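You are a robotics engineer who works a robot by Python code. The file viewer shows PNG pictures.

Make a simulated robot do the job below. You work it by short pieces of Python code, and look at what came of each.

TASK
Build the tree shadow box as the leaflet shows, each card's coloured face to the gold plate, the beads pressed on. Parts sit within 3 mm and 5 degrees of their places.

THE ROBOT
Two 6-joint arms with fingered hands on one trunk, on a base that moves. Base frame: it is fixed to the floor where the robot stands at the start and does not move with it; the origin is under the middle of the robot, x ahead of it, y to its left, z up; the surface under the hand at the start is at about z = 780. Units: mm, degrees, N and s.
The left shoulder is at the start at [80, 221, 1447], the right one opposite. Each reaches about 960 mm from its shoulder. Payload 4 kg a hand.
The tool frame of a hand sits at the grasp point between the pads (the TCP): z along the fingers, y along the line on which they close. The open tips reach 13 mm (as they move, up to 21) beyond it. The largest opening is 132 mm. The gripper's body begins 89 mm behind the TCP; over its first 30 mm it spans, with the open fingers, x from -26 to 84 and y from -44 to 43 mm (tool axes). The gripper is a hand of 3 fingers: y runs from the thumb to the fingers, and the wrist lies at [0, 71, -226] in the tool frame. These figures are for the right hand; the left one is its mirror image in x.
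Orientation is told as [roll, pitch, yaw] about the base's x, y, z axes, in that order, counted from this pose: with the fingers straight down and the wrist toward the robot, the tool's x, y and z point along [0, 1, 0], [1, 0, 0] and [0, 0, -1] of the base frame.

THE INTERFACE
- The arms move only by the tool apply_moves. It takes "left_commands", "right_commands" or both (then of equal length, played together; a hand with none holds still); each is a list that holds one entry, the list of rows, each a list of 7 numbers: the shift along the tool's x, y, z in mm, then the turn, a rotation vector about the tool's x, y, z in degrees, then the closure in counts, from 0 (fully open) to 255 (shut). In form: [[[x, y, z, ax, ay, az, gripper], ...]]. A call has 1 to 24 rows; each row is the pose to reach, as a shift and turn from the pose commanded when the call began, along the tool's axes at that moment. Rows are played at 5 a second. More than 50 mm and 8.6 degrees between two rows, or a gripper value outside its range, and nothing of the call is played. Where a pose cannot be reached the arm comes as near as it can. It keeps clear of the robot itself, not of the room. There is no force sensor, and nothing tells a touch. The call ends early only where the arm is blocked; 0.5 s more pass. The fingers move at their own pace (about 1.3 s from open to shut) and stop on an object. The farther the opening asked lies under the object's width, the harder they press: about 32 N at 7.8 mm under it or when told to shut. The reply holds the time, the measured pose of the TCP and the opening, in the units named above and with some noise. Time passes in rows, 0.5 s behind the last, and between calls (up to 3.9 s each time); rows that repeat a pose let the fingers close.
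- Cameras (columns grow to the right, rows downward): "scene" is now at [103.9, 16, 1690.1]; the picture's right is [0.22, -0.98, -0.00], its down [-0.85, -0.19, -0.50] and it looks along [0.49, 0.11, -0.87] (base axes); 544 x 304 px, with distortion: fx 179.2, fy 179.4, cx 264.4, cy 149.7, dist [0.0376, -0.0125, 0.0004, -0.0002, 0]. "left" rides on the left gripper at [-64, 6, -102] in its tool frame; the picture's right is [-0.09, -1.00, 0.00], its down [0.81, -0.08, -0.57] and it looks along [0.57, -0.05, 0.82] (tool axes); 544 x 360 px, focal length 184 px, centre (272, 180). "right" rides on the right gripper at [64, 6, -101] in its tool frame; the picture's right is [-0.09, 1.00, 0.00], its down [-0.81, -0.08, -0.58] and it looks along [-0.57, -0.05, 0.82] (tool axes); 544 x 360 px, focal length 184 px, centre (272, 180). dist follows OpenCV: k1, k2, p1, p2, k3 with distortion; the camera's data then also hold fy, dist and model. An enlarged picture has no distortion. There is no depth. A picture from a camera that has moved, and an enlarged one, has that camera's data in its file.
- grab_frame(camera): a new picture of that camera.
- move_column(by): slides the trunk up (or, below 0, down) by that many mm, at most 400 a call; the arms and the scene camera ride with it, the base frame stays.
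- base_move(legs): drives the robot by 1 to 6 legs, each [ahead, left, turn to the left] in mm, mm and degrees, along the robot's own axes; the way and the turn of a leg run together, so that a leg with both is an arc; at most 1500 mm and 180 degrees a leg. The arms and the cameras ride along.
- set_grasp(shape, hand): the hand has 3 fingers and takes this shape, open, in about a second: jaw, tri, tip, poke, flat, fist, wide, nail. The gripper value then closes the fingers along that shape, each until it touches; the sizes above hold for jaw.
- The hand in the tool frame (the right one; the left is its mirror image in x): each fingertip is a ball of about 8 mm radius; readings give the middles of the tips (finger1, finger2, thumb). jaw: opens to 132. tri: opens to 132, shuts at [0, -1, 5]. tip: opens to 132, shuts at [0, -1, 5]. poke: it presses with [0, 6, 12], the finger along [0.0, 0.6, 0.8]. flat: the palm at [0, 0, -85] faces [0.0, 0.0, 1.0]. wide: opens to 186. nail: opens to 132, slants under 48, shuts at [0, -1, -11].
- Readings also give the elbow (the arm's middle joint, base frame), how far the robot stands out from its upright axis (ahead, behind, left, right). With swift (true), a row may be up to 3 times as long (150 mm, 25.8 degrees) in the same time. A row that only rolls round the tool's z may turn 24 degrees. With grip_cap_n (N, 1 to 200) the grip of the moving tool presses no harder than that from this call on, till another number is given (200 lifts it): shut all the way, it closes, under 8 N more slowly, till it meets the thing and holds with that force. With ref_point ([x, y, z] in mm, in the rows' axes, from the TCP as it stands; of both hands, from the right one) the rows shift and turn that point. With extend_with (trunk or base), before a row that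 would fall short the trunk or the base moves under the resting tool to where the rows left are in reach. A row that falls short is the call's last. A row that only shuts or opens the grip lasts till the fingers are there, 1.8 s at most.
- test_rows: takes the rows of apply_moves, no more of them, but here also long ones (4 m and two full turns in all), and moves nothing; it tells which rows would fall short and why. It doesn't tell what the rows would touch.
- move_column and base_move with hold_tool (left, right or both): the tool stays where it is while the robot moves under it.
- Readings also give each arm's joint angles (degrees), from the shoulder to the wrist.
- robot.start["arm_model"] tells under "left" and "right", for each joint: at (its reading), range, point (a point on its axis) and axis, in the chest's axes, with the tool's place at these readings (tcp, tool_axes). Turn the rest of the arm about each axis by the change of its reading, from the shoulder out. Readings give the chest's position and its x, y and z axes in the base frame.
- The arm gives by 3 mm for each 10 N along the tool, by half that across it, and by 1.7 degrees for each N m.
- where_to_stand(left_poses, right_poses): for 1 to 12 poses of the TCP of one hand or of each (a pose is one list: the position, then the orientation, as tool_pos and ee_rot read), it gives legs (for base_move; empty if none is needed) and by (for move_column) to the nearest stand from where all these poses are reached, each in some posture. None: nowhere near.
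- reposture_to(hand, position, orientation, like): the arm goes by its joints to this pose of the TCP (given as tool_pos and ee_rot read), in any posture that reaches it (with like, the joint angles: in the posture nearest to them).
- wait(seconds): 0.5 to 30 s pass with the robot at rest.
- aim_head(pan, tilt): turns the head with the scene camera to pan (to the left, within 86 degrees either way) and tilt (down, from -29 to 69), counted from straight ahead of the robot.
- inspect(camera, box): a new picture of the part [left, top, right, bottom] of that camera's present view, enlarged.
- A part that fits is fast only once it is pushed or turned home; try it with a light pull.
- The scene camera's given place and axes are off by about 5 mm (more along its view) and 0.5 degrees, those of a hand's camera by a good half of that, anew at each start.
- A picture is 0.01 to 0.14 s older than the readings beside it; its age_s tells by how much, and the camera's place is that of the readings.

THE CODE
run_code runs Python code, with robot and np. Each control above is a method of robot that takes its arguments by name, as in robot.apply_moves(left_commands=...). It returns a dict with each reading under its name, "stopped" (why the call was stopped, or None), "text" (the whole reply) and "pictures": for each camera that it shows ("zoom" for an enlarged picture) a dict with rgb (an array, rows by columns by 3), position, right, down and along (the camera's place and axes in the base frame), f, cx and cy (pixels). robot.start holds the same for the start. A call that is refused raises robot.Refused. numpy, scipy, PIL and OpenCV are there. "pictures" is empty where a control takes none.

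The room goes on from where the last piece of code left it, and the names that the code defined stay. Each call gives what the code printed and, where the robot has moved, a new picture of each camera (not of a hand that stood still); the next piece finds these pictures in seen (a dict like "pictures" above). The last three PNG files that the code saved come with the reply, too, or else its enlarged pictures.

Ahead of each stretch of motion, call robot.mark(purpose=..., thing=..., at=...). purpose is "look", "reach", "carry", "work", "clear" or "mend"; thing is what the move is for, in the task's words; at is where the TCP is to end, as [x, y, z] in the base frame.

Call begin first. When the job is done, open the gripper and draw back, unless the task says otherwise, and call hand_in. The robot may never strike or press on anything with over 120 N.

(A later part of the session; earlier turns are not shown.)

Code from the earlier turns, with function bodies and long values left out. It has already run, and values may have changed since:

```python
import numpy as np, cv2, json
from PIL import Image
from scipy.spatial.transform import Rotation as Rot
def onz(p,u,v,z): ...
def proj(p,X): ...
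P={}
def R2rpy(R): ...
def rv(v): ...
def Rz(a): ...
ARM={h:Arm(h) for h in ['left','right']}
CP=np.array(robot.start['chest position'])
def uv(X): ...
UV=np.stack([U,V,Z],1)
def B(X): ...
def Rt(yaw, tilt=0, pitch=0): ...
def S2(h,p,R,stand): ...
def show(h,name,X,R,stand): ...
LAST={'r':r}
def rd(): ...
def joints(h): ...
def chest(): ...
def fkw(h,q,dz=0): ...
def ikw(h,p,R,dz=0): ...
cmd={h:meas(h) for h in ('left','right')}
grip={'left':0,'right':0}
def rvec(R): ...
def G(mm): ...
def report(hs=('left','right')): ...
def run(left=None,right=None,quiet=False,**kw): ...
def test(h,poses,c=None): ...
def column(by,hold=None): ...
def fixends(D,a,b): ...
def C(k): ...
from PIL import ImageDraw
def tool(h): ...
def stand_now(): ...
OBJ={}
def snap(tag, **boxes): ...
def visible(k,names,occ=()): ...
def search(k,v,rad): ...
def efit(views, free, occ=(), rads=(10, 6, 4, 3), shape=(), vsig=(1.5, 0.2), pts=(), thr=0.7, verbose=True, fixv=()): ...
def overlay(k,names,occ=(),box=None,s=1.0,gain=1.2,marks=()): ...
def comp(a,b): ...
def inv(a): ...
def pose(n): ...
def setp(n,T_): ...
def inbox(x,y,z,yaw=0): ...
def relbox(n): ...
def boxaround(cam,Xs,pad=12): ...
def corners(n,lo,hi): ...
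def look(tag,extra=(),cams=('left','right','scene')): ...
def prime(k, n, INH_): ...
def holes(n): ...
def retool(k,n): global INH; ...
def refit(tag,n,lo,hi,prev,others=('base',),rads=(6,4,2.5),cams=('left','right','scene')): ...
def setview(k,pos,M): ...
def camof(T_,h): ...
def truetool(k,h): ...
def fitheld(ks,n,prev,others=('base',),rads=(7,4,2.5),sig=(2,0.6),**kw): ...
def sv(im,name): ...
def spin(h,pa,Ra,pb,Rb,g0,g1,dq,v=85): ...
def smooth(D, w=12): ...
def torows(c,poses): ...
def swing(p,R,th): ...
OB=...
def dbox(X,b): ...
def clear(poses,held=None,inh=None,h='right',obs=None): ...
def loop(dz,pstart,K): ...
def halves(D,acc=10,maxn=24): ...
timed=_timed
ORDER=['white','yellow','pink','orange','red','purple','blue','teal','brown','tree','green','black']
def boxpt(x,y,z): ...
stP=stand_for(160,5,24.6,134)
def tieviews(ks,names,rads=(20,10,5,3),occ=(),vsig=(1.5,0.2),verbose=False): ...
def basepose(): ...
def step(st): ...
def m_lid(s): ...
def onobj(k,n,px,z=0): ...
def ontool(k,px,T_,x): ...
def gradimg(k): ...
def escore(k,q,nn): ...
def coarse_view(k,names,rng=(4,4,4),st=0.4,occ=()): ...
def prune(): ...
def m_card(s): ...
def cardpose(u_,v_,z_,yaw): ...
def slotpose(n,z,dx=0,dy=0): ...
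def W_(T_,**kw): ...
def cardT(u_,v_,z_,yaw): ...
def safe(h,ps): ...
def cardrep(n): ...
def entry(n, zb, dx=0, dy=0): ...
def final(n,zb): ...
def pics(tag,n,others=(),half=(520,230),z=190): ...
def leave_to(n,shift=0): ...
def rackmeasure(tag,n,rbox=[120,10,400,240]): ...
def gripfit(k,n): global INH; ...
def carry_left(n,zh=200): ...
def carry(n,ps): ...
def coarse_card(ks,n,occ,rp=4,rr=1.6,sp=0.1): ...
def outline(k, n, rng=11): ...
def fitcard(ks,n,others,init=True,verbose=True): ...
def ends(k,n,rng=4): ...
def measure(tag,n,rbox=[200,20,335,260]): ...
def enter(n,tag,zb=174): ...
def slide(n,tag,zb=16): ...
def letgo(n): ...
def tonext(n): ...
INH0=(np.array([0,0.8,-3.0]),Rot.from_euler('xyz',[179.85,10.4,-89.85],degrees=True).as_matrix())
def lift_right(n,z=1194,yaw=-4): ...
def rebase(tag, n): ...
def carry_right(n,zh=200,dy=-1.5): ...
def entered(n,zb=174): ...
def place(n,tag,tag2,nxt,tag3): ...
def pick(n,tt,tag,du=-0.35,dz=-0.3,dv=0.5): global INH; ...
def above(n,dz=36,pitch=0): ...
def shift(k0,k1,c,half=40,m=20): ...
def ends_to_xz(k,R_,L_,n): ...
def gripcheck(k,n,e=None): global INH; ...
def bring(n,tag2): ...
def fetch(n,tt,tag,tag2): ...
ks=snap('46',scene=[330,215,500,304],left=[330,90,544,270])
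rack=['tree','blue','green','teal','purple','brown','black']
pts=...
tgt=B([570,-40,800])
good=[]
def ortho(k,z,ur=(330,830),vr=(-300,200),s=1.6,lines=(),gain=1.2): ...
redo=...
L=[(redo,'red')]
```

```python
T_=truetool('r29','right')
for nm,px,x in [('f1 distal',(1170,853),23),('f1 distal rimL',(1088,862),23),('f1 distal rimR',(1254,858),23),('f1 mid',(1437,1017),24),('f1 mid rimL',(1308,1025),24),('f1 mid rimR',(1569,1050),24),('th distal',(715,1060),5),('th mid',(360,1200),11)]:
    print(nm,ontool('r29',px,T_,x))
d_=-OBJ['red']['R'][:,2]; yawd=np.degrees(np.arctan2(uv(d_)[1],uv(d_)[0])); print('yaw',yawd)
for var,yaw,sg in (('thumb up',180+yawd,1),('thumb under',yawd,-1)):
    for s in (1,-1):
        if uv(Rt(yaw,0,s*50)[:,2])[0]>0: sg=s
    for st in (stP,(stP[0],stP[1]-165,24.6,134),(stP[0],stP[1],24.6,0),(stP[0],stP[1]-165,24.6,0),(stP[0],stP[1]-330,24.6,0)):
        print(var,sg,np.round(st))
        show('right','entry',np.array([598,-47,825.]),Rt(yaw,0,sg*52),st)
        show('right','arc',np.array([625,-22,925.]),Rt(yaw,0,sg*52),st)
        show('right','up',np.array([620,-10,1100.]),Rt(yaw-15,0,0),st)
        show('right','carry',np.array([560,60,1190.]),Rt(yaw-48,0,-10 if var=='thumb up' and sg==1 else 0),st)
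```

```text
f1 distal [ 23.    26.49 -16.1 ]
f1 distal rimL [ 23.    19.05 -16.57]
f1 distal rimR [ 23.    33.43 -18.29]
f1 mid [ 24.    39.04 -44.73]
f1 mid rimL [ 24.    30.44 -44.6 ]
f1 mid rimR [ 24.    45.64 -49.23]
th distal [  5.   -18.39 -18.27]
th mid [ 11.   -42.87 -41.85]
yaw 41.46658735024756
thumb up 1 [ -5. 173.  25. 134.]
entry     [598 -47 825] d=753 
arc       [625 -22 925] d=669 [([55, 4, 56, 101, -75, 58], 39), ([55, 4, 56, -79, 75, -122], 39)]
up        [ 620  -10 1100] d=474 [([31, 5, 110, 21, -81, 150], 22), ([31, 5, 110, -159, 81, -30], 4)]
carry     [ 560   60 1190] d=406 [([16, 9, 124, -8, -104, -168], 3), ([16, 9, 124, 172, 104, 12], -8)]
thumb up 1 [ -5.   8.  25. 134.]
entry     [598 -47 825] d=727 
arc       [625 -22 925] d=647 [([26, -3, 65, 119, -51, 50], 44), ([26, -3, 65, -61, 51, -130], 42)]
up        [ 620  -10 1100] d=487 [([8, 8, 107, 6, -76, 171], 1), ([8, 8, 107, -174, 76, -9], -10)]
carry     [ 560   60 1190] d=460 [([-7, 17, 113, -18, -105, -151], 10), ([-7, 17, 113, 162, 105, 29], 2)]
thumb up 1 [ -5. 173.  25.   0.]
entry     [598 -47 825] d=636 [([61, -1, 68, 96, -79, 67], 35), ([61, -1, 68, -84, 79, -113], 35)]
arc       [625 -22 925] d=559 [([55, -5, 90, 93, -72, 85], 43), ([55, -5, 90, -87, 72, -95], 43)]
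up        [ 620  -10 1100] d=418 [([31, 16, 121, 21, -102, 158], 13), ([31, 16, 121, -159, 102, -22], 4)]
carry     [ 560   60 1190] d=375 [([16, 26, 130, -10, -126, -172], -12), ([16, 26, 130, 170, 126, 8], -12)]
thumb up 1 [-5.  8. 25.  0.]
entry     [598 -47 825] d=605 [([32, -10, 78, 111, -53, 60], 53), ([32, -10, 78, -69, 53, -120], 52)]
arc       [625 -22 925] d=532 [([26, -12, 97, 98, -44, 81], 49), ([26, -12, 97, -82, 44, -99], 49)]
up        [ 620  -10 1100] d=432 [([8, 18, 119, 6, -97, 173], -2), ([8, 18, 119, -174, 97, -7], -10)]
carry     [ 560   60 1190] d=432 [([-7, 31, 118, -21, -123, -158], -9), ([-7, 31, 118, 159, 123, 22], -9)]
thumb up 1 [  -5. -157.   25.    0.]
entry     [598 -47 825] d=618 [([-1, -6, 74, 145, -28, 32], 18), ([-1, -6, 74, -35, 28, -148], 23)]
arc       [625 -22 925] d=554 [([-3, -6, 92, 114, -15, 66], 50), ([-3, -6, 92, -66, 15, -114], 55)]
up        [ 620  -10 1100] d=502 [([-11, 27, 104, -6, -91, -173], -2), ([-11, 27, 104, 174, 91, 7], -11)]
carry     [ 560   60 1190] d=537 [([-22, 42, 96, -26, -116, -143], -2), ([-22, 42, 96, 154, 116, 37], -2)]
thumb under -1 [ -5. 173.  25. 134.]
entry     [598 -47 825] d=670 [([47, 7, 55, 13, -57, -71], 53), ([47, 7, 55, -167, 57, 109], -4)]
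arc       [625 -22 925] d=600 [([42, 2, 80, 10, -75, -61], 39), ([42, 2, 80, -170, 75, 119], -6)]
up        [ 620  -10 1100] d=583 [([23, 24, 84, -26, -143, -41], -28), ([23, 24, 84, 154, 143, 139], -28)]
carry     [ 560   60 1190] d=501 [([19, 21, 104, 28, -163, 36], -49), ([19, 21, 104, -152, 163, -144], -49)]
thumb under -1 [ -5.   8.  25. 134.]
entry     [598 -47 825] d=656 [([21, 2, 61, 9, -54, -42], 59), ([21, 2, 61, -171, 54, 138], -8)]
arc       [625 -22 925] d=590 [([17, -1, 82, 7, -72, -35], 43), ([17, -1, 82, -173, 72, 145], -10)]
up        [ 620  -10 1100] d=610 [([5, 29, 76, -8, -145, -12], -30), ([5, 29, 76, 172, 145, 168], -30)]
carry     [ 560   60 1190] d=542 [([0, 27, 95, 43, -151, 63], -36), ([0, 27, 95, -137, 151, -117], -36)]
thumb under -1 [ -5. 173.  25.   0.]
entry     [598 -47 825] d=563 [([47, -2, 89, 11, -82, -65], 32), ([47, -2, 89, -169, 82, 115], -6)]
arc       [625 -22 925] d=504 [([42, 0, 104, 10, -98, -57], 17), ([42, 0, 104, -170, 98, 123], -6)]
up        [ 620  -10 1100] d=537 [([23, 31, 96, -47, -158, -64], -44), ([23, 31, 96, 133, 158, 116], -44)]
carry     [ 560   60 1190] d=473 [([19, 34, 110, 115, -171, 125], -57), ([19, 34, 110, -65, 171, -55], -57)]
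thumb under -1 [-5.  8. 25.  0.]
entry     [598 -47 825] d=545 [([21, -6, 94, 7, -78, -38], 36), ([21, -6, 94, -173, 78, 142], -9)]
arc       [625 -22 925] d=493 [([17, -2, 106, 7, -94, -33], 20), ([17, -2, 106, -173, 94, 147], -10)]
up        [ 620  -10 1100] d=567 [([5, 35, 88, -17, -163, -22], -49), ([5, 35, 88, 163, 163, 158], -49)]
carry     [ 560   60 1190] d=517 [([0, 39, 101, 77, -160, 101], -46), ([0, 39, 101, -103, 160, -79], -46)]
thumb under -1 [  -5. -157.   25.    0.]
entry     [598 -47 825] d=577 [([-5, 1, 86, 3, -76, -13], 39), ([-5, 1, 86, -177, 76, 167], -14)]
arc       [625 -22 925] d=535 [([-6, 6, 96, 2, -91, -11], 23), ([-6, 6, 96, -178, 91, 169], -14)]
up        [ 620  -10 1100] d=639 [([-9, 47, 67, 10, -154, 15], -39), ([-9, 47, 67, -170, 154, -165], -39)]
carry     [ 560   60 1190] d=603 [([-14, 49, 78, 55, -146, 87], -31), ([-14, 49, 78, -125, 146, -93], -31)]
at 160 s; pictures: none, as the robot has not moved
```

```python
RS=Rt(180+yawd,0,52)
for dz in (134,90,60,30,0):
    st=(stP[0],stP[1],24.6,dz); print(dz)
    for nm,X in (('entry',(598,-47,818)),('pre',(555,-85,850)),('hi',(555,-85,1000)),('arc',(625,-22,925)),('lift',(625,-30,1130))): show('right',nm,np.array(X,float),RS,st)
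```

```text
134
entry     [598 -47 818] d=759 
pre       [555 -85 850] d=727 
hi        [ 555  -85 1000] d=597 [([70, -5, 80, 92, -88, 75], 27), ([70, -5, 80, -88, 88, -105], 27)]
arc       [625 -22 925] d=669 [([55, 4, 56, 101, -75, 58], 39), ([55, 4, 56, -79, 75, -122], 39)]
lift      [ 625  -30 1130] d=508 [([56, -5, 103, 90, -73, 97], 42), ([56, -5, 103, -90, 73, -83], 42)]
90
entry     [598 -47 818] d=720 
pre       [555 -85 850] d=688 [([70, 6, 47, 93, -89, 53], 26), ([70, 6, 47, -87, 89, -127], 26)]
hi        [ 555  -85 1000] d=561 [([70, -7, 90, 92, -88, 83], 27), ([70, -7, 90, -88, 88, -97], 27)]
arc       [625 -22 925] d=632 [([55, 0, 70, 98, -73, 68], 41), ([55, 0, 70, -82, 73, -112], 41)]
lift      [ 625  -30 1130] d=477 [([56, -5, 109, 87, -73, 105], 37), ([56, -5, 109, -93, 73, -75], 37)]
60
entry     [598 -47 818] d=694 [([61, 8, 44, 99, -81, 51], 33), ([61, 8, 44, -81, 81, -129], 33)]
pre       [555 -85 850] d=662 [([70, 2, 59, 93, -89, 60], 26), ([70, 2, 59, -87, 89, -120], 26)]
hi        [ 555  -85 1000] d=537 [([70, -8, 96, 92, -87, 88], 27), ([70, -8, 96, -88, 87, -92], 27)]
arc       [625 -22 925] d=607 [([55, -2, 77, 97, -73, 74], 42), ([55, -2, 77, -83, 73, -106], 42)]
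lift      [ 625  -30 1130] d=457 [([56, -4, 113, 86, -73, 110], 33), ([56, -4, 113, -94, 73, -70], 33)]
30
entry     [598 -47 818] d=667 [([61, 3, 56, 98, -80, 59], 34), ([61, 3, 56, -82, 80, -121], 34)]
pre       [555 -85 850] d=636 [([70, -2, 68, 93, -88, 67], 26), ([70, -2, 68, -87, 88, -113], 26)]
hi        [ 555  -85 1000] d=514 [([70, -8, 101, 92, -87, 93], 27), ([70, -8, 101, -88, 87, -87], 27)]
arc       [625 -22 925] d=583 [([55, -4, 84, 95, -72, 79], 42), ([55, -4, 84, -85, 72, -101], 42)]
lift      [ 625  -30 1130] d=438 [([56, -2, 117, 84, -74, 116], 29), ([56, -2, 117, -96, 74, -64], 29)]
0
entry     [598 -47 818] d=642 [([61, 0, 66, 97, -79, 65], 35), ([61, 0, 66, -83, 79, -115], 35)]
pre       [555 -85 850] d=611 [([70, -4, 76, 92, -88, 72], 27), ([70, -4, 76, -88, 88, -108], 27)]
hi        [ 555  -85 1000] d=491 [([70, -8, 106, 91, -87, 98], 27), ([70, -8, 106, -89, 87, -82], 27)]
arc       [625 -22 925] d=559 [([55, -5, 90, 93, -72, 85], 43), ([55, -5, 90, -87, 72, -95], 43)]
lift      [ 625  -30 1130] d=421 [([56, -1, 121, 83, -74, 121], 26), ([56, -1, 121, -97, 74, -59], 26)]
at 160 s; pictures: none, as the robot has not moved
```

```python
stR=(stP[0],stP[1]-165,24.6,60)
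def fkS(q,st):
    cu,cv,hd,dz=st; Cc=UV@Rz(hd); p,R=ARM['right'].fk(np.array(q,float)); return B([cu,cv,0])+Cc@(p+CP+[0,0,dz]),Cc@R
def jsim(qa,qb,st,inh=None,n=12):
    for t in np.linspace(0,1,n+1):
        q=np.array(qa)*(1-t)+np.array(qb)*t; p,R=fkS(q,st); w=uv(p+R@np.array([0,71,-226.])); s='%.2f tcp %s wrist %s z-axis %s'%(t,np.round(uv(p)).astype(int),np.round(w).astype(int),np.round(UV.T@R[:,2],2))
        if inh is not None:
            T_=comp((p,R),inh); s+=' bot '+str([np.round(uv(T_[0]+T_[1]@np.array([0,y,-190.]))).astype(int).tolist() for y in (75,-75)])
        print(s)
qa=joints('right'); 
for zb in (1000,1050):
    qb=S2('right',B([548,-92,zb]),RS,stR)[0][1]; print(np.round(qb)); jsim(qa,qb,stR)
INHr=(np.array([-30,0.7,-4.2]),INH0[1])
st2=(stR[0],stR[1],24.6,134)
Ta=(B([610,-50,1130]),Rt(180+yawd-10,0,35)); qa2=S2('right',*Ta,st2)[0][1]
Tb=comp(cardT(540,130,1205,-6),inv(INHr)); qb2=S2('right',*Tb,st2)[0][0]; print(np.round(qa2),np.round(qb2)); jsim(qa2,qb2,st2,INHr)
```

```text
[ 44. -22. 108. -86.  61. -96.]
0.00 tcp [ 493  358 1116] wrist [ 461  360 1351] z-axis [-0.17  0.03 -0.99]
0.08 tcp [ 583  320 1090] wrist [ 507  305 1314] z-axis [ 0.03  0.12 -0.99]
0.17 tcp [ 660  269 1076] wrist [ 542  245 1279] z-axis [ 0.22  0.18 -0.96]
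0.25 tcp [ 721  210 1070] wrist [ 566  182 1247] z-axis [ 0.4   0.2  -0.89]
0.33 tcp [ 763  148 1070] wrist [ 580  118 1217] z-axis [ 0.55  0.21 -0.81]
0.42 tcp [ 785   89 1073] wrist [ 582   54 1190] z-axis [ 0.66  0.22 -0.72]
0.50 tcp [ 790   35 1075] wrist [ 575   -7 1165] z-axis [ 0.74  0.24 -0.63]
0.58 tcp [ 778  -10 1074] wrist [ 558  -63 1144] z-axis [ 0.79  0.26 -0.56]
0.67 tcp [ 752  -44 1068] wrist [ 533 -114 1125] z-axis [ 0.8   0.3  -0.52]
0.75 tcp [ 714  -69 1057] wrist [ 501 -157 1110] z-axis [ 0.79  0.35 -0.51]
0.83 tcp [ 667  -85 1040] wrist [ 464 -192 1098] z-axis [ 0.75  0.41 -0.52]
0.92 tcp [ 611  -91 1020] wrist [ 424 -219 1089] z-axis [ 0.68  0.46 -0.56]
1.00 tcp [ 548  -90 1000] wrist [ 382 -237 1083] z-axis [ 0.59  0.52 -0.62]
[ 44. -23. 117. -90.  61. -87.]
0.00 tcp [ 493  358 1116] wrist [ 461  360 1351] z-axis [-0.17  0.03 -0.99]
0.08 tcp [ 585  321 1095] wrist [ 506  304 1318] z-axis [ 0.04  0.13 -0.99]
0.17 tcp [ 664  271 1087] wrist [ 540  243 1287] z-axis [ 0.25  0.2  -0.95]
0.25 tcp [ 726  212 1088] wrist [ 564  180 1258] z-axis [ 0.44  0.23 -0.87]
0.33 tcp [ 767  150 1097] wrist [ 576  115 1232] z-axis [ 0.6   0.25 -0.77]
0.42 tcp [ 789   90 1107] wrist [ 578   52 1209] z-axis [ 0.71  0.25 -0.66]
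0.50 tcp [ 791   37 1117] wrist [ 570   -8 1189] z-axis [ 0.79  0.27 -0.56]
0.58 tcp [ 777   -6 1122] wrist [ 553  -64 1172] z-axis [ 0.82  0.3  -0.48]
0.67 tcp [ 750  -40 1121] wrist [ 528 -114 1158] z-axis [ 0.83  0.34 -0.44]
0.75 tcp [ 712  -64 1112] wrist [ 497 -157 1147] z-axis [ 0.81  0.39 -0.44]
0.83 tcp [ 665  -79 1095] wrist [ 461 -192 1139] z-axis [ 0.77  0.44 -0.47]
0.92 tcp [ 610  -88 1074] wrist [ 422 -219 1134] z-axis [ 0.69  0.48 -0.53]
1.00 tcp [ 548  -91 1050] wrist [ 382 -238 1133] z-axis [ 0.59  0.52 -0.62]
[  22.  -13.  120. -137.   43.  -43.] [ -12.   18.  113.  -20. -108. -147.]
0.00 tcp [ 610  -49 1130] wrist [ 450 -147 1274] z-axis [ 0.49  0.3  -0.82] bot [[669, 109, 1000], [746, -19, 1000]]
0.08 tcp [ 656  -28 1192] wrist [ 463 -131 1284] z-axis [ 0.68  0.35 -0.65] bot [[747, 138, 1095], [820, 7, 1102]]
0.17 tcp [ 689  -20 1253] wrist [ 476 -114 1295] z-axis [ 0.82  0.35 -0.46] bot [[809, 145, 1194], [870, 8, 1199]]
0.25 tcp [ 713  -25 1302] wrist [ 486  -96 1306] z-axis [ 0.9   0.29 -0.32] bot [[857, 129, 1279], [901, -14, 1275]]
0.33 tcp [ 729  -38 1334] wrist [ 496  -76 1318] z-axis [ 0.95  0.19 -0.23] bot [[895, 96, 1336], [919, -51, 1318]]
0.42 tcp [ 740  -52 1344] wrist [ 504  -56 1330] z-axis [ 0.97  0.09 -0.24] bot [[923, 58, 1357], [926, -88, 1322]]
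0.50 tcp [ 745  -59 1334] wrist [ 510  -34 1344] z-axis [ 0.95 -0.   -0.32] bot [[940, 27, 1340], [923, -114, 1290]]
0.58 tcp [ 742  -54 1309] wrist [ 514  -12 1358] z-axis [ 0.88 -0.04 -0.47] bot [[943, 16, 1289], [905, -118, 1233]]
0.67 tcp [ 728  -35 1274] wrist [ 517   10 1372] z-axis [ 0.76 -0.04 -0.64] bot [[923, 31, 1218], [869, -98, 1163]]
0.75 tcp [ 699   -3 1240] wrist [ 517   33 1387] z-axis [ 0.59 -0.   -0.81] bot [[873, 70, 1140], [811, -59, 1095]]
0.83 tcp [ 656   35 1213] wrist [ 516   56 1403] z-axis [ 0.35  0.05 -0.93] bot [[791, 122, 1073], [731, -12, 1043]]
0.92 tcp [ 600   72 1199] wrist [ 513   80 1419] z-axis [ 0.09  0.06 -0.99] bot [[679, 173, 1028], [634, 30, 1016]]
1.00 tcp [ 537  100 1201] wrist [ 508  102 1436] z-axis [-0.18  0.02 -0.98] bot [[548, 205, 1015], [532, 55, 1015]]
at 160 s; pictures: none, as the robot has not moved
```

```python
tt=truetool('r45','right'); cmd['right']=tt
robot.mark(purpose='mend',thing='red card',at=[float(x) for x in B([598,-47,818])])
step(stR); column(-74); r=robot.aim_head(pan=-10,tilt=55); LAST['r']=r
print(r['stopped'],r['time'])
```

```text
stand [-3.4 -0.3 24.8] None t 162.4
right uv [ 492.56  354.33 1187.5 ] err [2.96 0.81 0.28] rot err [ 0.12 -0.07 -0.28] open 0.0 q [ -35.3   40.4   73.2  -27.6  -99.2 -121.4]
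t 162.4 chest z 1581.8 stopped None
left uv [335.85 358.69 937.6 ] err [4.11 7.09 1.6 ] rot err [ 0.11  0.09 -0.04] open 131.9 q [  31.7   -8.8   70.8   83.2 -102.5  -29. ]
right uv [ 491.68  355.34 1112.8 ] err [ 2.08  1.83 -0.42] rot err [ 0.03 -0.06 -0.26] open 0.0 q [ -35.3   40.3   73.2  -27.6  -99.1 -121.4]
t 163.8 chest z 1509.8 stopped None
None 165.1
at 165 s; pictures: scene, right, left
```

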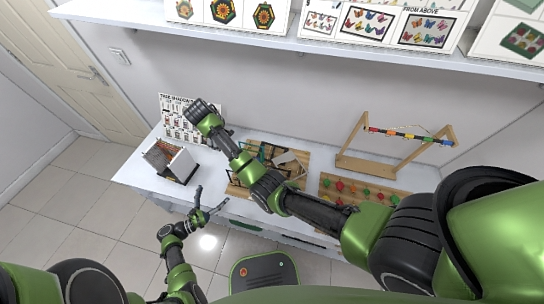

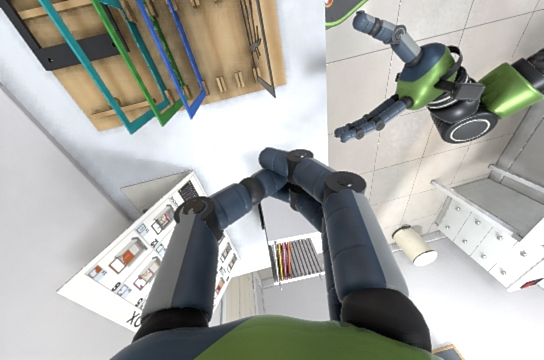

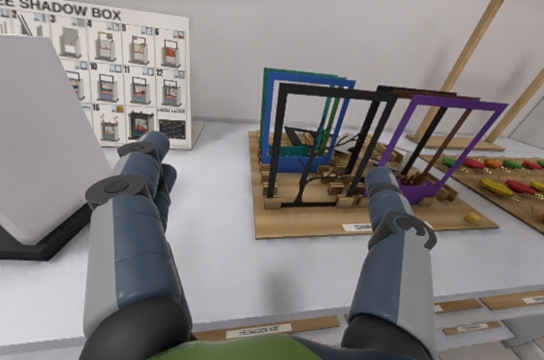

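```python
prune(); ks=snap('47',scene=[235,125,400,225],left=[290,90,544,235])
print(coarse_view('s47',['lid','teal','green','black','red'],rng=(8,8,6),st=0.7)); tieviews(['s47'],['lid','teal','green','black','brown'],rads=(6,4,3),vsig=(3,.3),verbose=True)
print(coarse_view('l47',['tree','blue','purple'],rng=(6,6,6),st=0.6)); tieviews(['l47'],['tree','blue','purple','black','brown'],rads=(6,4,3),vsig=(3,.3),verbose=True)
sv(overlay('s47',['red','lid'],s=1.9),'a.png'); sv(overlay('l47',['red'],s=1.2),'b.png')
sv(np.hstack([ortho('s47',812,ur=(380,780),vr=(-250,100),s=2.6,lines=L)]),'c.png')
```

```text
(array([ 3.2,  0.4, -3.2]), 0.87, 0.53)
s47/lid n=83 in=75 med=0.21 | s47/teal n=48 in=42 med=0.33 | s47/green n=15 in=14 med=0.06 | s47/black n=35 in=26 med=0.71 | s47/brown n=7 in=0 med=1.61
s47 [ 0.7  -0.4   0.72 -0.02  0.01  0.03]
(array([-2.4,  1.8, -0.6]), 0.8, 0.24)
l47/tree n=47 in=33 med=0.40 | l47/blue n=26 in=10 med=1.32 | l47/purple n=88 in=55 med=0.66 | l47/black n=69 in=32 med=1.13 | l47/brown n=63 in=51 med=0.42
l47 [-1.63  2.33  0.26  0.17  0.09  0.01]
at 165 s; pictures: a.png, b.png, c.png
```

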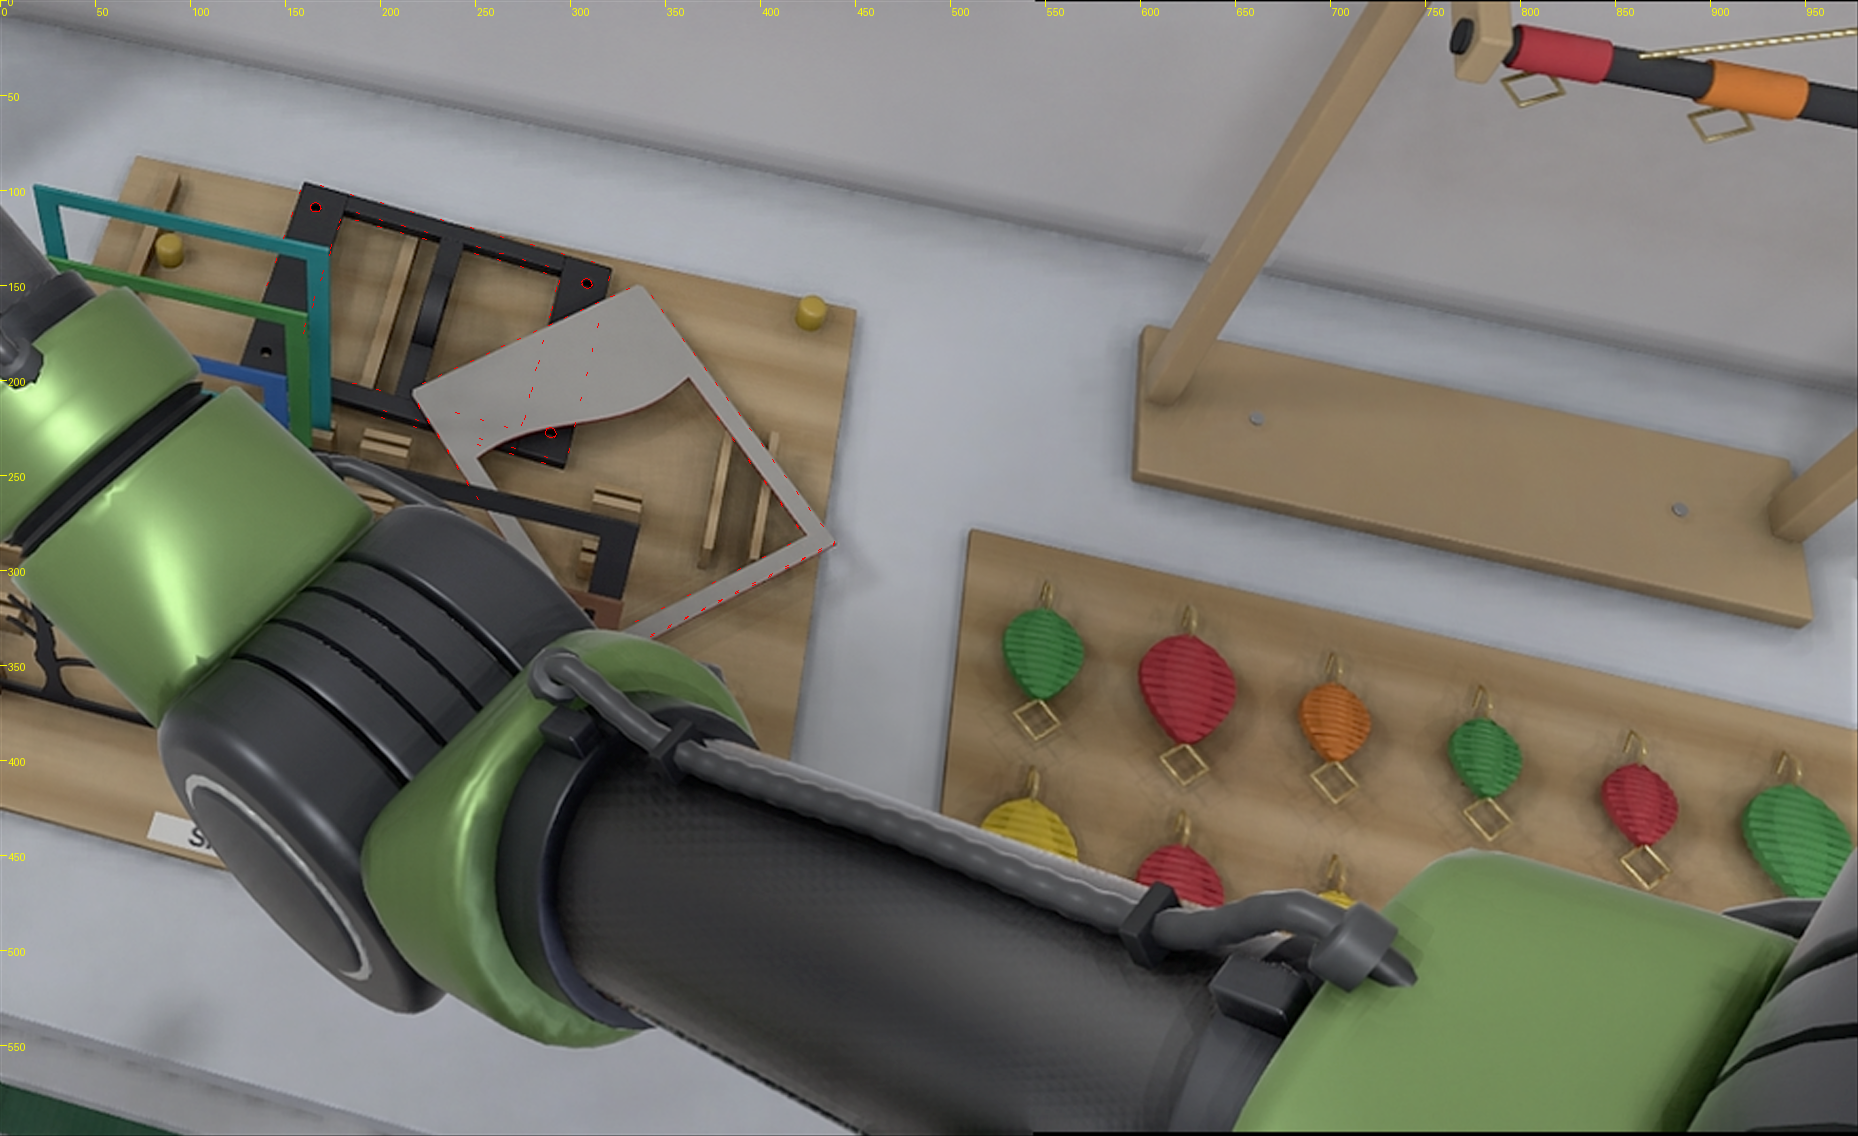

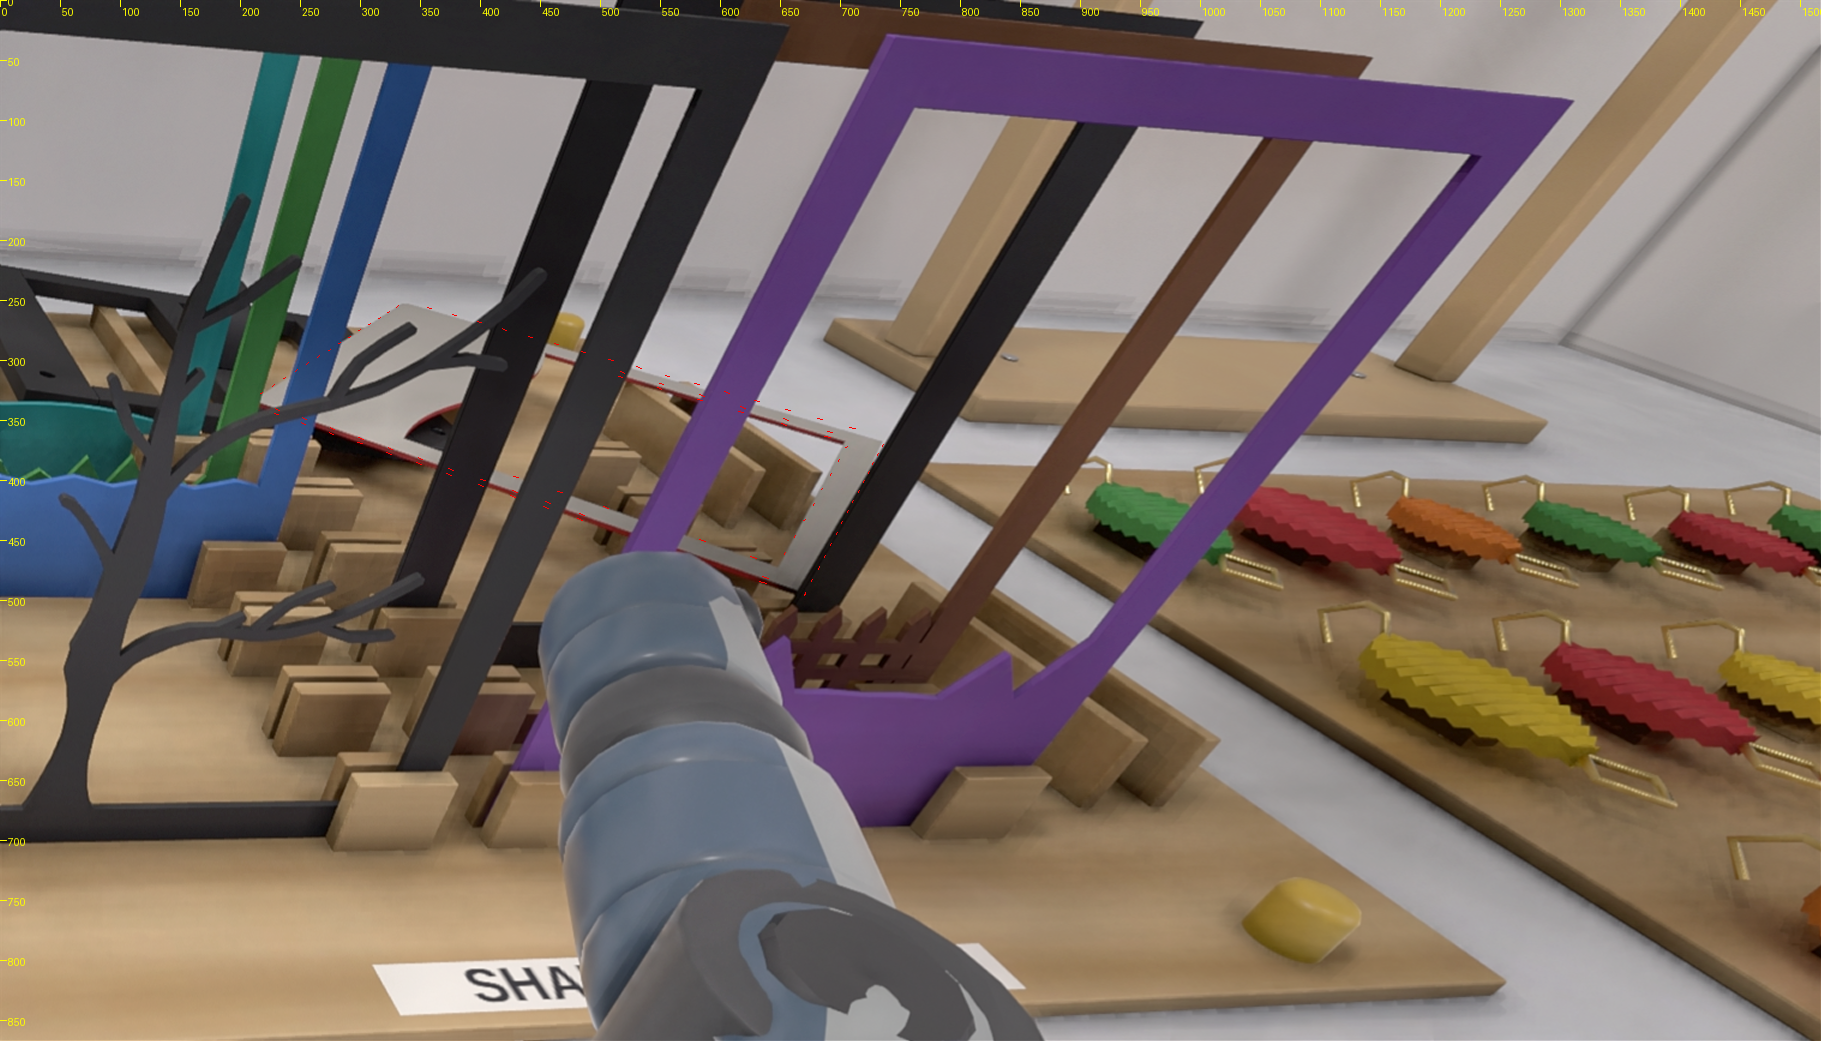

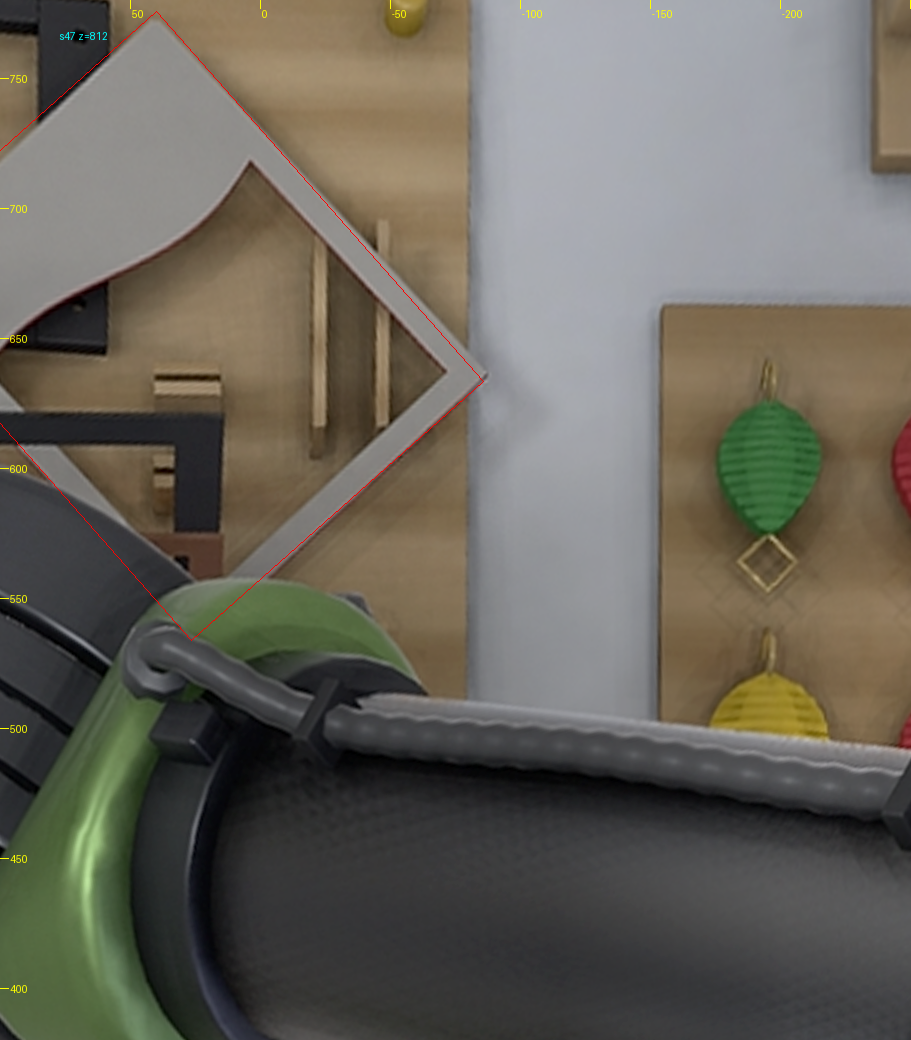

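```python
for n_ in ORDER: 
    if OBJ[n_]['shape']['side']: OBJ[n_]['shape']['top']=OBJ[n_]['shape']['top'] if OBJ[n_]['shape']['top']>12 else 14
print({n_:OBJ[n_]['shape'] for n_ in ('red','black','tree')})
efit({'s47':['red'],'s46':['red'],'l46':['red']},{'red':(2,1)},rads=(4,3),fixv=['s47','s46','l46'])
for nm,X in dict(botL=(0,75,-190),botR=(0,-75,-190),topL=(0,75,0),topR=(0,-75,0)).items(): print(nm,uv(OBJ['red']['p']+OBJ['red']['R']@np.array(X,float)))
c=C('l47'); print('front rails',[np.round(uv(onz(c,x/1.2,y/1.2,z))) for x,y,z in [(1088,808,784),(1158,808,784),(1147,740,812),(1220,740,812),(915,582,812)]])
def RI(al): return Rot.from_euler('xyz',[180,al,-90],degrees=True).as_matrix()
def scoop(Tc,al,op,t=18,dep=1,gap=0):
    R=Tc[1]@RI(al).T; M=Tc[0]+Tc[1]@np.array([-9-gap,-t,-dep]); return M-R@np.array([0,op/2+8,5]),R
A=ARM['right']
def armq(w,dz=0):
    c,Cc=chest(); R=Rt(180); s,d=ikw('right',w-R@A.wt,R,dz); return s[0][:3]
def bez(Pts,t):
    from math import comb
    n=len(Pts)-1; return sum(comb(n,i)*t**i*(1-t)**(n-i)*np.array(Pts[i],float) for i in range(n+1))
def wpath(Ta,Tb,qa,qb,via,g0,g1,prof=lambda t:t,dz=0,v=46,N=200):
    wa=Ta[0]+Ta[1]@A.wt; wb=Tb[0]+Tb[1]@A.wt; out=[]; Q=[]
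    for t in np.linspace(0,1,N):
        w=bez([wa]+[B(x) for x in via]+[wb],t); s=prof(t); q=np.r_[armq(w,dz),qa[3:]*(1-s)+qb[3:]*s]; out.append([*fkw('right',q,dz),g0+(g1-g0)*t,v]); Q.append(q)
    return out,np.array(Q)
Te=scoop(pose('red'),36,20,gap=2.5); Tpre=scoop(pose('red'),36,20,t=22,dep=-32,gap=-22)
print(uv(Te[0]),uv(Tpre[0]),ikw('right',*Te),ikw('right',*Tpre),stand_now())
Ta=cmd['right']; qa=ikw('right',*Ta)[0][0]; qb=ikw('right',*Tpre)[0][1]
D,Q=wpath(Ta,Tpre,qa,qb,[(400,60,1360),(390,-240,1290),(385,-235,1050)],255,G(20),prof=lambda t:np.interp(t,[0,.85,1],[0,.97,1]))
D=fixends(D,Ta,Tpre); ps=timed(D,12); print(len(ps))
for (p,R,g) in ps: print(np.round(uv(p)).astype(int),np.round(uv(p+R@A.wt)).astype(int),np.round(UV.T@R[:,2],2),[np.round(x).astype(int).tolist() for x in ikw('right',p,R)[0]])
test('right',ps)
```

```text
{'red': {'t': 1.0, 'w': 74.9, 'H': 189.8, 'side': 11, 'top': 14}, 'black': {'t': 1.0, 'w': 74.9, 'H': 189.8, 'side': 16.5, 'top': 17}, 'tree': {'t': 1.0, 'w': 74.9, 'H': 189.8, 'side': 11, 'top': 14}}
s47/red n=90 in=85 med=0.27 | s46/red n=38 in=31 med=0.48 | l46/red n=96 in=76 med=0.44
s47 [ 0.7  -0.4   0.72 -0.02  0.01  0.03]
s46 [ 2.37 -0.57  2.27 -0.13 -0.13 -0.07]
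l46 [-1.89  1.89  1.11  0.23  0.24 -0.  ]
red [584.45 -31.39 812.58] [-52.3  -87.34  94.47] sd [0.15 0.25 0.08 0.09 0.09 0.07]
botL [674.95 151.55 804.45]
botR [775.63  40.5  809.95]
topL [534.11  24.13 809.83]
topR [634.79 -86.92 815.33]
front rails [array([464., -26., 784.]), array([464., -49., 784.]), array([461., -20., 812.]), array([460., -44., 812.]), array([539., -18., 812.])]
[602.1  -39.39 819.02] [580.23 -63.35 844.58] ([array([ 29.58,  -2.79,  56.96, 120.48, -58.1 ,  42.33]), array([  29.58,   -2.79,   56.96,  -59.52,   58.1 , -137.67])], np.float64(666.6573839521154)) ([array([ 35.29,  -8.78,  68.46, 113.1 , -59.89,  50.58]), array([  35.29,   -8.78,   68.46,  -66.9 ,   59.89, -129.42])], np.float64(635.8128649726735)) (np.float64(-3.467265668852744), np.float64(-0.1675374035704646), 24.8)
27
[ 492  353 1114] [ 459  352 1348] [-0.16  0.04 -0.99] [[-35, 39, 75, -28, -99, -122], [-35, 39, 75, 152, 99, 58]]
[ 498  351 1116] [ 457  342 1348] [-0.13  0.07 -0.99] [[-35, 38, 78, -28, -97, -122], [-35, 38, 78, 152, 97, 58]]
[ 509  346 1120] [ 453  323 1349] [-0.06  0.13 -0.99] [[-34, 35, 83, -29, -94, -122], [-34, 35, 83, 151, 94, 58]]
[ 524  336 1129] [ 448  295 1349] [ 0.02  0.2  -0.98] [[-33, 31, 90, -30, -90, -122], [-33, 31, 90, 150, 90, 58]]
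[ 541  320 1142] [ 442  261 1348] [ 0.13  0.28 -0.95] [[-32, 27, 97, -31, -85, -123], [-32, 27, 97, 149, 85, 57]]
[ 557  299 1157] [ 437  226 1347] [ 0.23  0.35 -0.91] [[-30, 22, 104, -32, -79, -123], [-30, 22, 104, 148, 79, 57]]
[ 574  271 1175] [ 431  188 1344] [ 0.34  0.4  -0.85] [[-27, 18, 111, -34, -73, -123], [-27, 18, 111, 146, 73, 57]]
[ 589  236 1193] [ 425  148 1339] [ 0.45  0.44 -0.78] [[-25, 13, 117, -36, -67, -123], [-25, 13, 117, 144, 67, 57]]
[ 602  197 1210] [ 420  108 1332] [ 0.54  0.44 -0.71] [[-21, 8, 122, -37, -60, -124], [-21, 8, 122, 143, 60, 56]]
[ 612  155 1222] [ 416   71 1324] [ 0.63  0.43 -0.65] [[-18, 3, 127, -39, -53, -124], [-18, 3, 127, 141, 53, 56]]
[ 619  112 1231] [ 412   36 1315] [ 0.7   0.4  -0.59] [[-13, -2, 130, -40, -47, -124], [-13, -2, 130, 140, 47, 56]]
[ 625   68 1235] [ 408    2 1303] [ 0.76  0.36 -0.54] [[-9, -6, 132, -42, -40, -125], [-9, -6, 132, 138, 40, 55]]
[ 628   23 1235] [ 405  -30 1290] [ 0.82  0.3  -0.5 ] [[-4, -10, 134, -44, -33, -125], [-4, -10, 134, 136, 33, 55]]
[ 631  -21 1229] [ 402  -62 1274] [ 0.86  0.23 -0.46] [[2, -14, 134, -45, -26, -126], [2, -14, 134, 135, 26, 54]]
[ 631  -64 1218] [ 399  -93 1254] [ 0.88  0.17 -0.44] [[9, -17, 133, -47, -18, -126], [9, -17, 133, 133, 18, 54]]
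[ 631 -105 1199] [ 397 -124 1230] [ 0.9   0.11 -0.42] [[16, -20, 131, -49, -9, -127], [16, -20, 131, 131, 9, 53]]
[ 630 -139 1171] [ 395 -154 1198] [ 0.91  0.06 -0.41] [[23, -22, 127, 126, -2, 55], [23, -22, 127, -54, 2, -125]]
[ 628 -160 1132] [ 394 -181 1160] [ 0.91  0.06 -0.41] [[29, -23, 121, 124, -13, 53], [29, -23, 121, -56, 13, -127]]
[ 626 -162 1088] [ 395 -200 1120] [ 0.9   0.1  -0.42] [[34, -22, 114, 122, -25, 52], [34, -22, 114, -58, 25, -128]]
[ 621 -149 1045] [ 396 -211 1083] [ 0.88  0.18 -0.44] [[36, -21, 107, 119, -35, 52], [36, -21, 107, -61, 35, -128]]
[ 613 -129 1007] [ 398 -216 1050] [ 0.84  0.27 -0.46] [[38, -19, 100, 117, -45, 51], [38, -19, 100, -63, 45, -129]]
[ 601 -104  972] [ 400 -219 1019] [ 0.79  0.38 -0.48] [[38, -18, 94, 115, -53, 51], [38, -18, 94, -65, 53, -129]]
[595 -92 930] [ 403 -218  989] [ 0.74  0.43 -0.52] [[38, -15, 86, 114, -56, 51], [38, -15, 86, -66, 56, -129]]
[589 -81 892] [ 407 -216  961] [ 0.69  0.46 -0.56] [[37, -13, 79, 114, -58, 51], [37, -13, 79, -66, 58, -129]]
[585 -72 866] [ 411 -213  942] [ 0.64  0.49 -0.59] [[36, -11, 73, 113, -59, 51], [36, -11, 73, -67, 59, -129]]
[581 -66 850] [ 413 -211  930] [ 0.61  0.51 -0.6 ] [[36, -9, 70, 113, -60, 51], [36, -9, 70, -67, 60, -129]]
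[580 -63 845] [ 414 -210  926] [ 0.6   0.52 -0.61] [[35, -9, 68, 113, -60, 51], [35, -9, 68, -67, 60, -129]]
every row is in reach
right fingertips at the last pose, as now bent (base frame): [[554.0, -213.0, 842.0], [542.0, -192.0, 841.0], [544.0, -204.0, 843.0]]
at 165 s; pictures: scene
```

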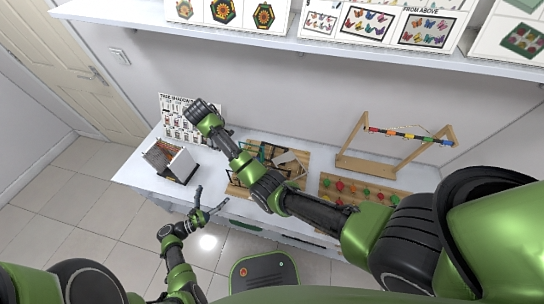

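```python
Tpre=scoop(pose('red'),36,20,t=22,dep=-34,gap=-30); qb=ikw('right',*Tpre)[0][1]
D,Q=wpath(Ta,Tpre,qa,qb,[(405,60,1350),(400,-225,1270),(395,-225,1050)],255,G(20),prof=lambda t:np.interp(t,[0,.85,1],[0,.97,1]),v=49)
D=fixends(D,Ta,Tpre); ps=timed(D,15); print(len(ps)); assert len(ps)<=24
safe('right',ps); clear(ps[:-6],obs={k:OB[k] for k in ('cards','stand','shelf','wall','leaf','rods')})
clear(ps,obs=dict(cardsR=([452,15,780],[534,170,977]),cardsL=([452,185,780],[642,339,977]),orn=([345,-700,780],[680,-157,808]),rail=([460,-50,780],[548,-18,812])))
run(right=ps); print(rd()['right_fingertips'],rd()['right_joint angles'])
```

```text
24
{'cards': (122, 0), 'stand': (49, 16)}
{'cardsR': (72, 23), 'cardsL': (122, 0), 'orn': (33, 23), 'rail': (18, 23)}
right uv [ 633.23 -115.14 1161.4 ] err [ 54.51 -50.82 308.77] rot err [  8.9   -9.33 -36.66] open 10.6 q [  19.   -21.1  125.7  -73.8   -1.  -104.1]
t 168.9 chest z 1509.5 stopped None
[[11.7, 13.9, 5.6], [-12.2, 14.0, 5.3], [0.4, -14.9, 3.8]] [19.0, -21.1, 0.0, 125.7, -73.8, -1.0, -104.1]
at 169 s; pictures: scene, right
```

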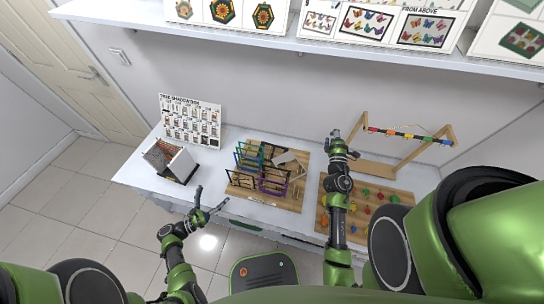

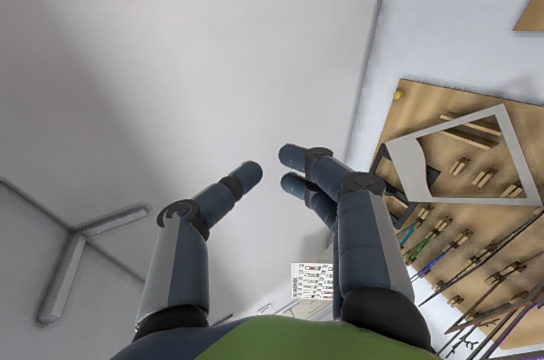

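```python
print(rd()['text'])
qn=joints('right'); print(qn,qb)
def jsim2(qa,qb,inh=None,n=10,dz=0):
    out=[]
    for t in np.linspace(0,1,n+1):
        q=np.array(qa)*(1-t)+np.array(qb)*t; p,R=fkw('right',q,dz); out.append((p,R,grip['right'])); s='%.2f tcp %s wrist %s z-axis %s'%(t,np.round(uv(p)).astype(int),np.round(uv(p+R@A.wt)).astype(int),np.round(UV.T@R[:,2],2))
        if inh is not None:
            T_=comp((p,R),inh); s+=' bot '+str([np.round(uv(T_[0]+T_[1]@np.array([0,y,-190.]))).astype(int).tolist() for y in (75,-75)])
        print(s)
    return out
o=jsim2(qn,qb)
OB2=dict(cardsR=([452,15,780],[534,170,977]),cardsL=([452,185,780],[642,339,977]),orn=([345,-700,780],[680,-157,808]),rail=([460,-50,780],[548,-18,812]),stand=([715,-600,780],[830,-225,1220]),wall=OB['wall'],shelf=OB['shelf'])
clear(o,obs=OB2)
```

```text
time: 168.9
left_tool_pos: [414.2, 262.9, 937.4]
left_ee_rot: [-89.9, -0.1, 67.9]
left_opening: 131.9
left_shape: jaw
left_fingertips: [[-12.1, 73.5, 5.3], [12.2, 74.6, 4.3], [-0.4, -75.0, 3.9]]
left_joint angles: [31.6, -8.6, 0.0, 70.2, 83.1, -102.4, -29.2]
left_elbow: [21.0, 225.3, 1134.1]
right_tool_pos: [584.7, -269.0, 1161.4]
right_ee_rot: [-5.1, 64.2, 166.4]
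right_opening: 10.6
right_shape: jaw
right_fingertips: [[11.7, 13.9, 5.6], [-12.2, 14.0, 5.3], [0.4, -14.9, 3.8]]
right_joint angles: [19.0, -21.1, 0.0, 125.7, -73.8, -1.0, -104.1]
right_elbow: [16.4, -185.4, 1148.4]
right hand out of reach, approached as far as the arm can: row 16 (row 16: the arm can't take that pose from this posture; short by 43.0 mm and 6.0 degrees)
right joints allow a turn about the tool's z of: [360.0, -160.0]
trunk travel left (down, up): [-760.0, 80.0]
robot x, y, heading: [-3.4, 0.7, 10.4]
stands out: [555.0, 290.0, 412.0, 426.0]
chest position: [-2.9, 4.9, 1509.5]
chest axes: [[0.9836, 0.1802, -0.001], [-0.1802, 0.9836, 0.0], [0.001, 0.0002, 1.0]]
head pan, tilt: [-10.0, 54.9]
[  19.   -21.1  125.7  -73.8   -1.  -104.1] [  35.57   -9.82   71.07  -67.93   59.51 -127.63]
0.00 tcp [ 633 -115 1160] wrist [ 400 -139 1193] z-axis [ 0.9   0.1  -0.43]
0.10 tcp [ 641 -109 1121] wrist [ 411 -145 1166] z-axis [ 0.87  0.13 -0.47]
0.20 tcp [ 645 -104 1083] wrist [ 420 -152 1138] z-axis [ 0.84  0.17 -0.51]
0.30 tcp [ 645  -98 1047] wrist [ 426 -159 1110] z-axis [ 0.81  0.2  -0.54]
0.40 tcp [ 643  -93 1011] wrist [ 430 -167 1083] z-axis [ 0.78  0.24 -0.57]
0.50 tcp [638 -88 978] wrist [ 432 -175 1056] z-axis [ 0.75  0.28 -0.6 ]
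0.60 tcp [630 -84 947] wrist [ 432 -182 1030] z-axis [ 0.72  0.32 -0.61]
0.70 tcp [620 -79 918] wrist [ 430 -190 1004] z-axis [ 0.69  0.37 -0.62]
0.80 tcp [608 -74 893] wrist [ 426 -197  980] z-axis [ 0.66  0.42 -0.63]
0.90 tcp [594 -69 871] wrist [ 420 -204  956] z-axis [ 0.63  0.47 -0.62]
1.00 tcp [579 -63 852] wrist [ 412 -210  933] z-axis [ 0.6   0.52 -0.61]
{'cardsR': (71, 10), 'orn': (33, 10), 'rail': (17, 10), 'stand': (113, 5)}
at 169 s; pictures: none, as the robot has not moved
```

```python
def reposture(T_,q,h='right'):
    r=robot.reposture_to(hand=h,position=[float(x) for x in T_[0]],orientation=[float(x) for x in R2rpy(T_[1])],like=[float(x) for x in np.insert(q,2,0.0)]); LAST['r']=r
    cmd[h]=(T_[0].copy(),T_[1].copy()); report((h,)); return r
grip['right']=G(10.6)
r=reposture(Tpre,qb); print(r['text'][-600:])
```

```text
right uv [580.06 -65.71 853.1 ] err [ 1.34 -1.39  0.47] rot err [-0.24 -0.07 -0.21] open 10.7 q [  35.7   -9.5   70.7  -67.8   59.6 -128. ]
t 171.3 chest z 1509.5 stopped None

left_elbow: [21.0, 225.3, 1134.1]
right_tool_pos: [545.5, -207.9, 853.1]
right_ee_rot: [3.8, 52.2, -149.4]
right_opening: 10.7
right_shape: jaw
right_fingertips: [[11.7, 13.9, 5.6], [-12.2, 14.0, 5.3], [0.4, -14.9, 3.8]]
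right_joint angles: [35.7, -9.5, 0.0, 70.7, -67.8, 59.6, -128.0]
right_elbow: [91.9, -187.3, 1135.6]
trunk travel left (down, up): [-763.0, 77.0]
robot x, y, heading: [-3.4, 0.7, 10.4]
stands out: [528.0, 290.0, 412.0, 434.0]
chest position: [-2.8, 4.8, 1509.5]
chest axes: [[0.9836, 0.1802, -0.0011], [-0.1802, 0.9836, 0.0], [0.0011, 0.0002, 1.0]]
head pan, tilt: [-10.0, 54.9]
at 171 s; pictures: scene, right
```

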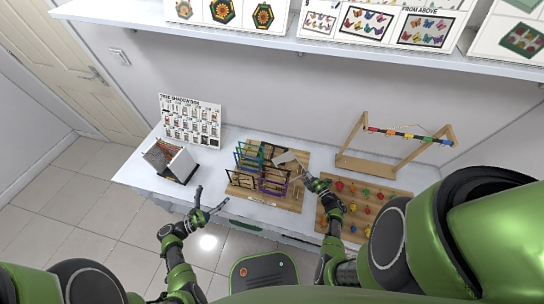

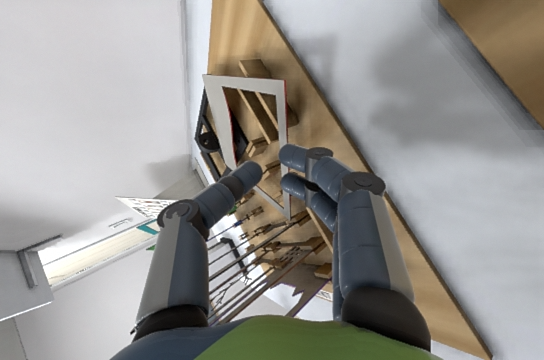

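```python
prune(); ks=snap('48',right=[180,50,340,290],scene=[245,130,345,215],left=[290,90,544,235])
setview('r48',*camof(cmd['right'],'right'))
print(coarse_view('r48',['red'],rng=(5,5,5),st=0.4),coarse_view('s48',['lid','teal','green','black','red'],rng=(8,8,6),st=0.7),coarse_view('l48',['tree','blue','purple'],rng=(6,6,6),st=0.6))
tieviews(['s48'],['lid','teal','green','blue','tree','red'],rads=(6,4,3),vsig=(3,.3),verbose=True)
tieviews(['r48'],['red'],rads=(10,6,4,3),vsig=(3,.25),verbose=True)
tt=truetool('r48','right'); print('tool',uv(tt[0]),UV.T@(tt[0]-cmd['right'][0]),UV.T@rvec(tt[1]@cmd['right'][1].T))
sv(overlay('r48',['red','lid','black'],s=1.2),'a.png'); sv(overlay('s48',['red'],s=2.5),'b.png'); sv(overlay('l48',['red'],s=1.2),'c.png')
```

```text
(array([-0.2, -3. ,  1. ]), 0.84, 0.26) (array([ 0.4, -0.3,  0.3]), 0.84, 0.5) (array([-1.8,  1.2, -0.6]), 0.72, 0.25)
s48/lid n=96 in=89 med=0.24 | s48/teal n=79 in=64 med=0.38 | s48/green n=70 in=42 med=0.90 | s48/blue n=66 in=42 med=0.84 | s48/tree n=59 in=53 med=0.46 | s48/red n=102 in=88 med=0.27
s48 [-0.13  1.84  0.58  0.1   0.04 -0.03]
r48/red n=99 in=88 med=0.31
r48 [ 0.42  0.71 -1.23  0.08  0.08 -0.04]
tool [577.77 -66.6  853.92] [-0.95 -2.28  1.29] [-0.47 -0.15 -0.29]
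at 171 s; pictures: a.png, b.png, c.png
```

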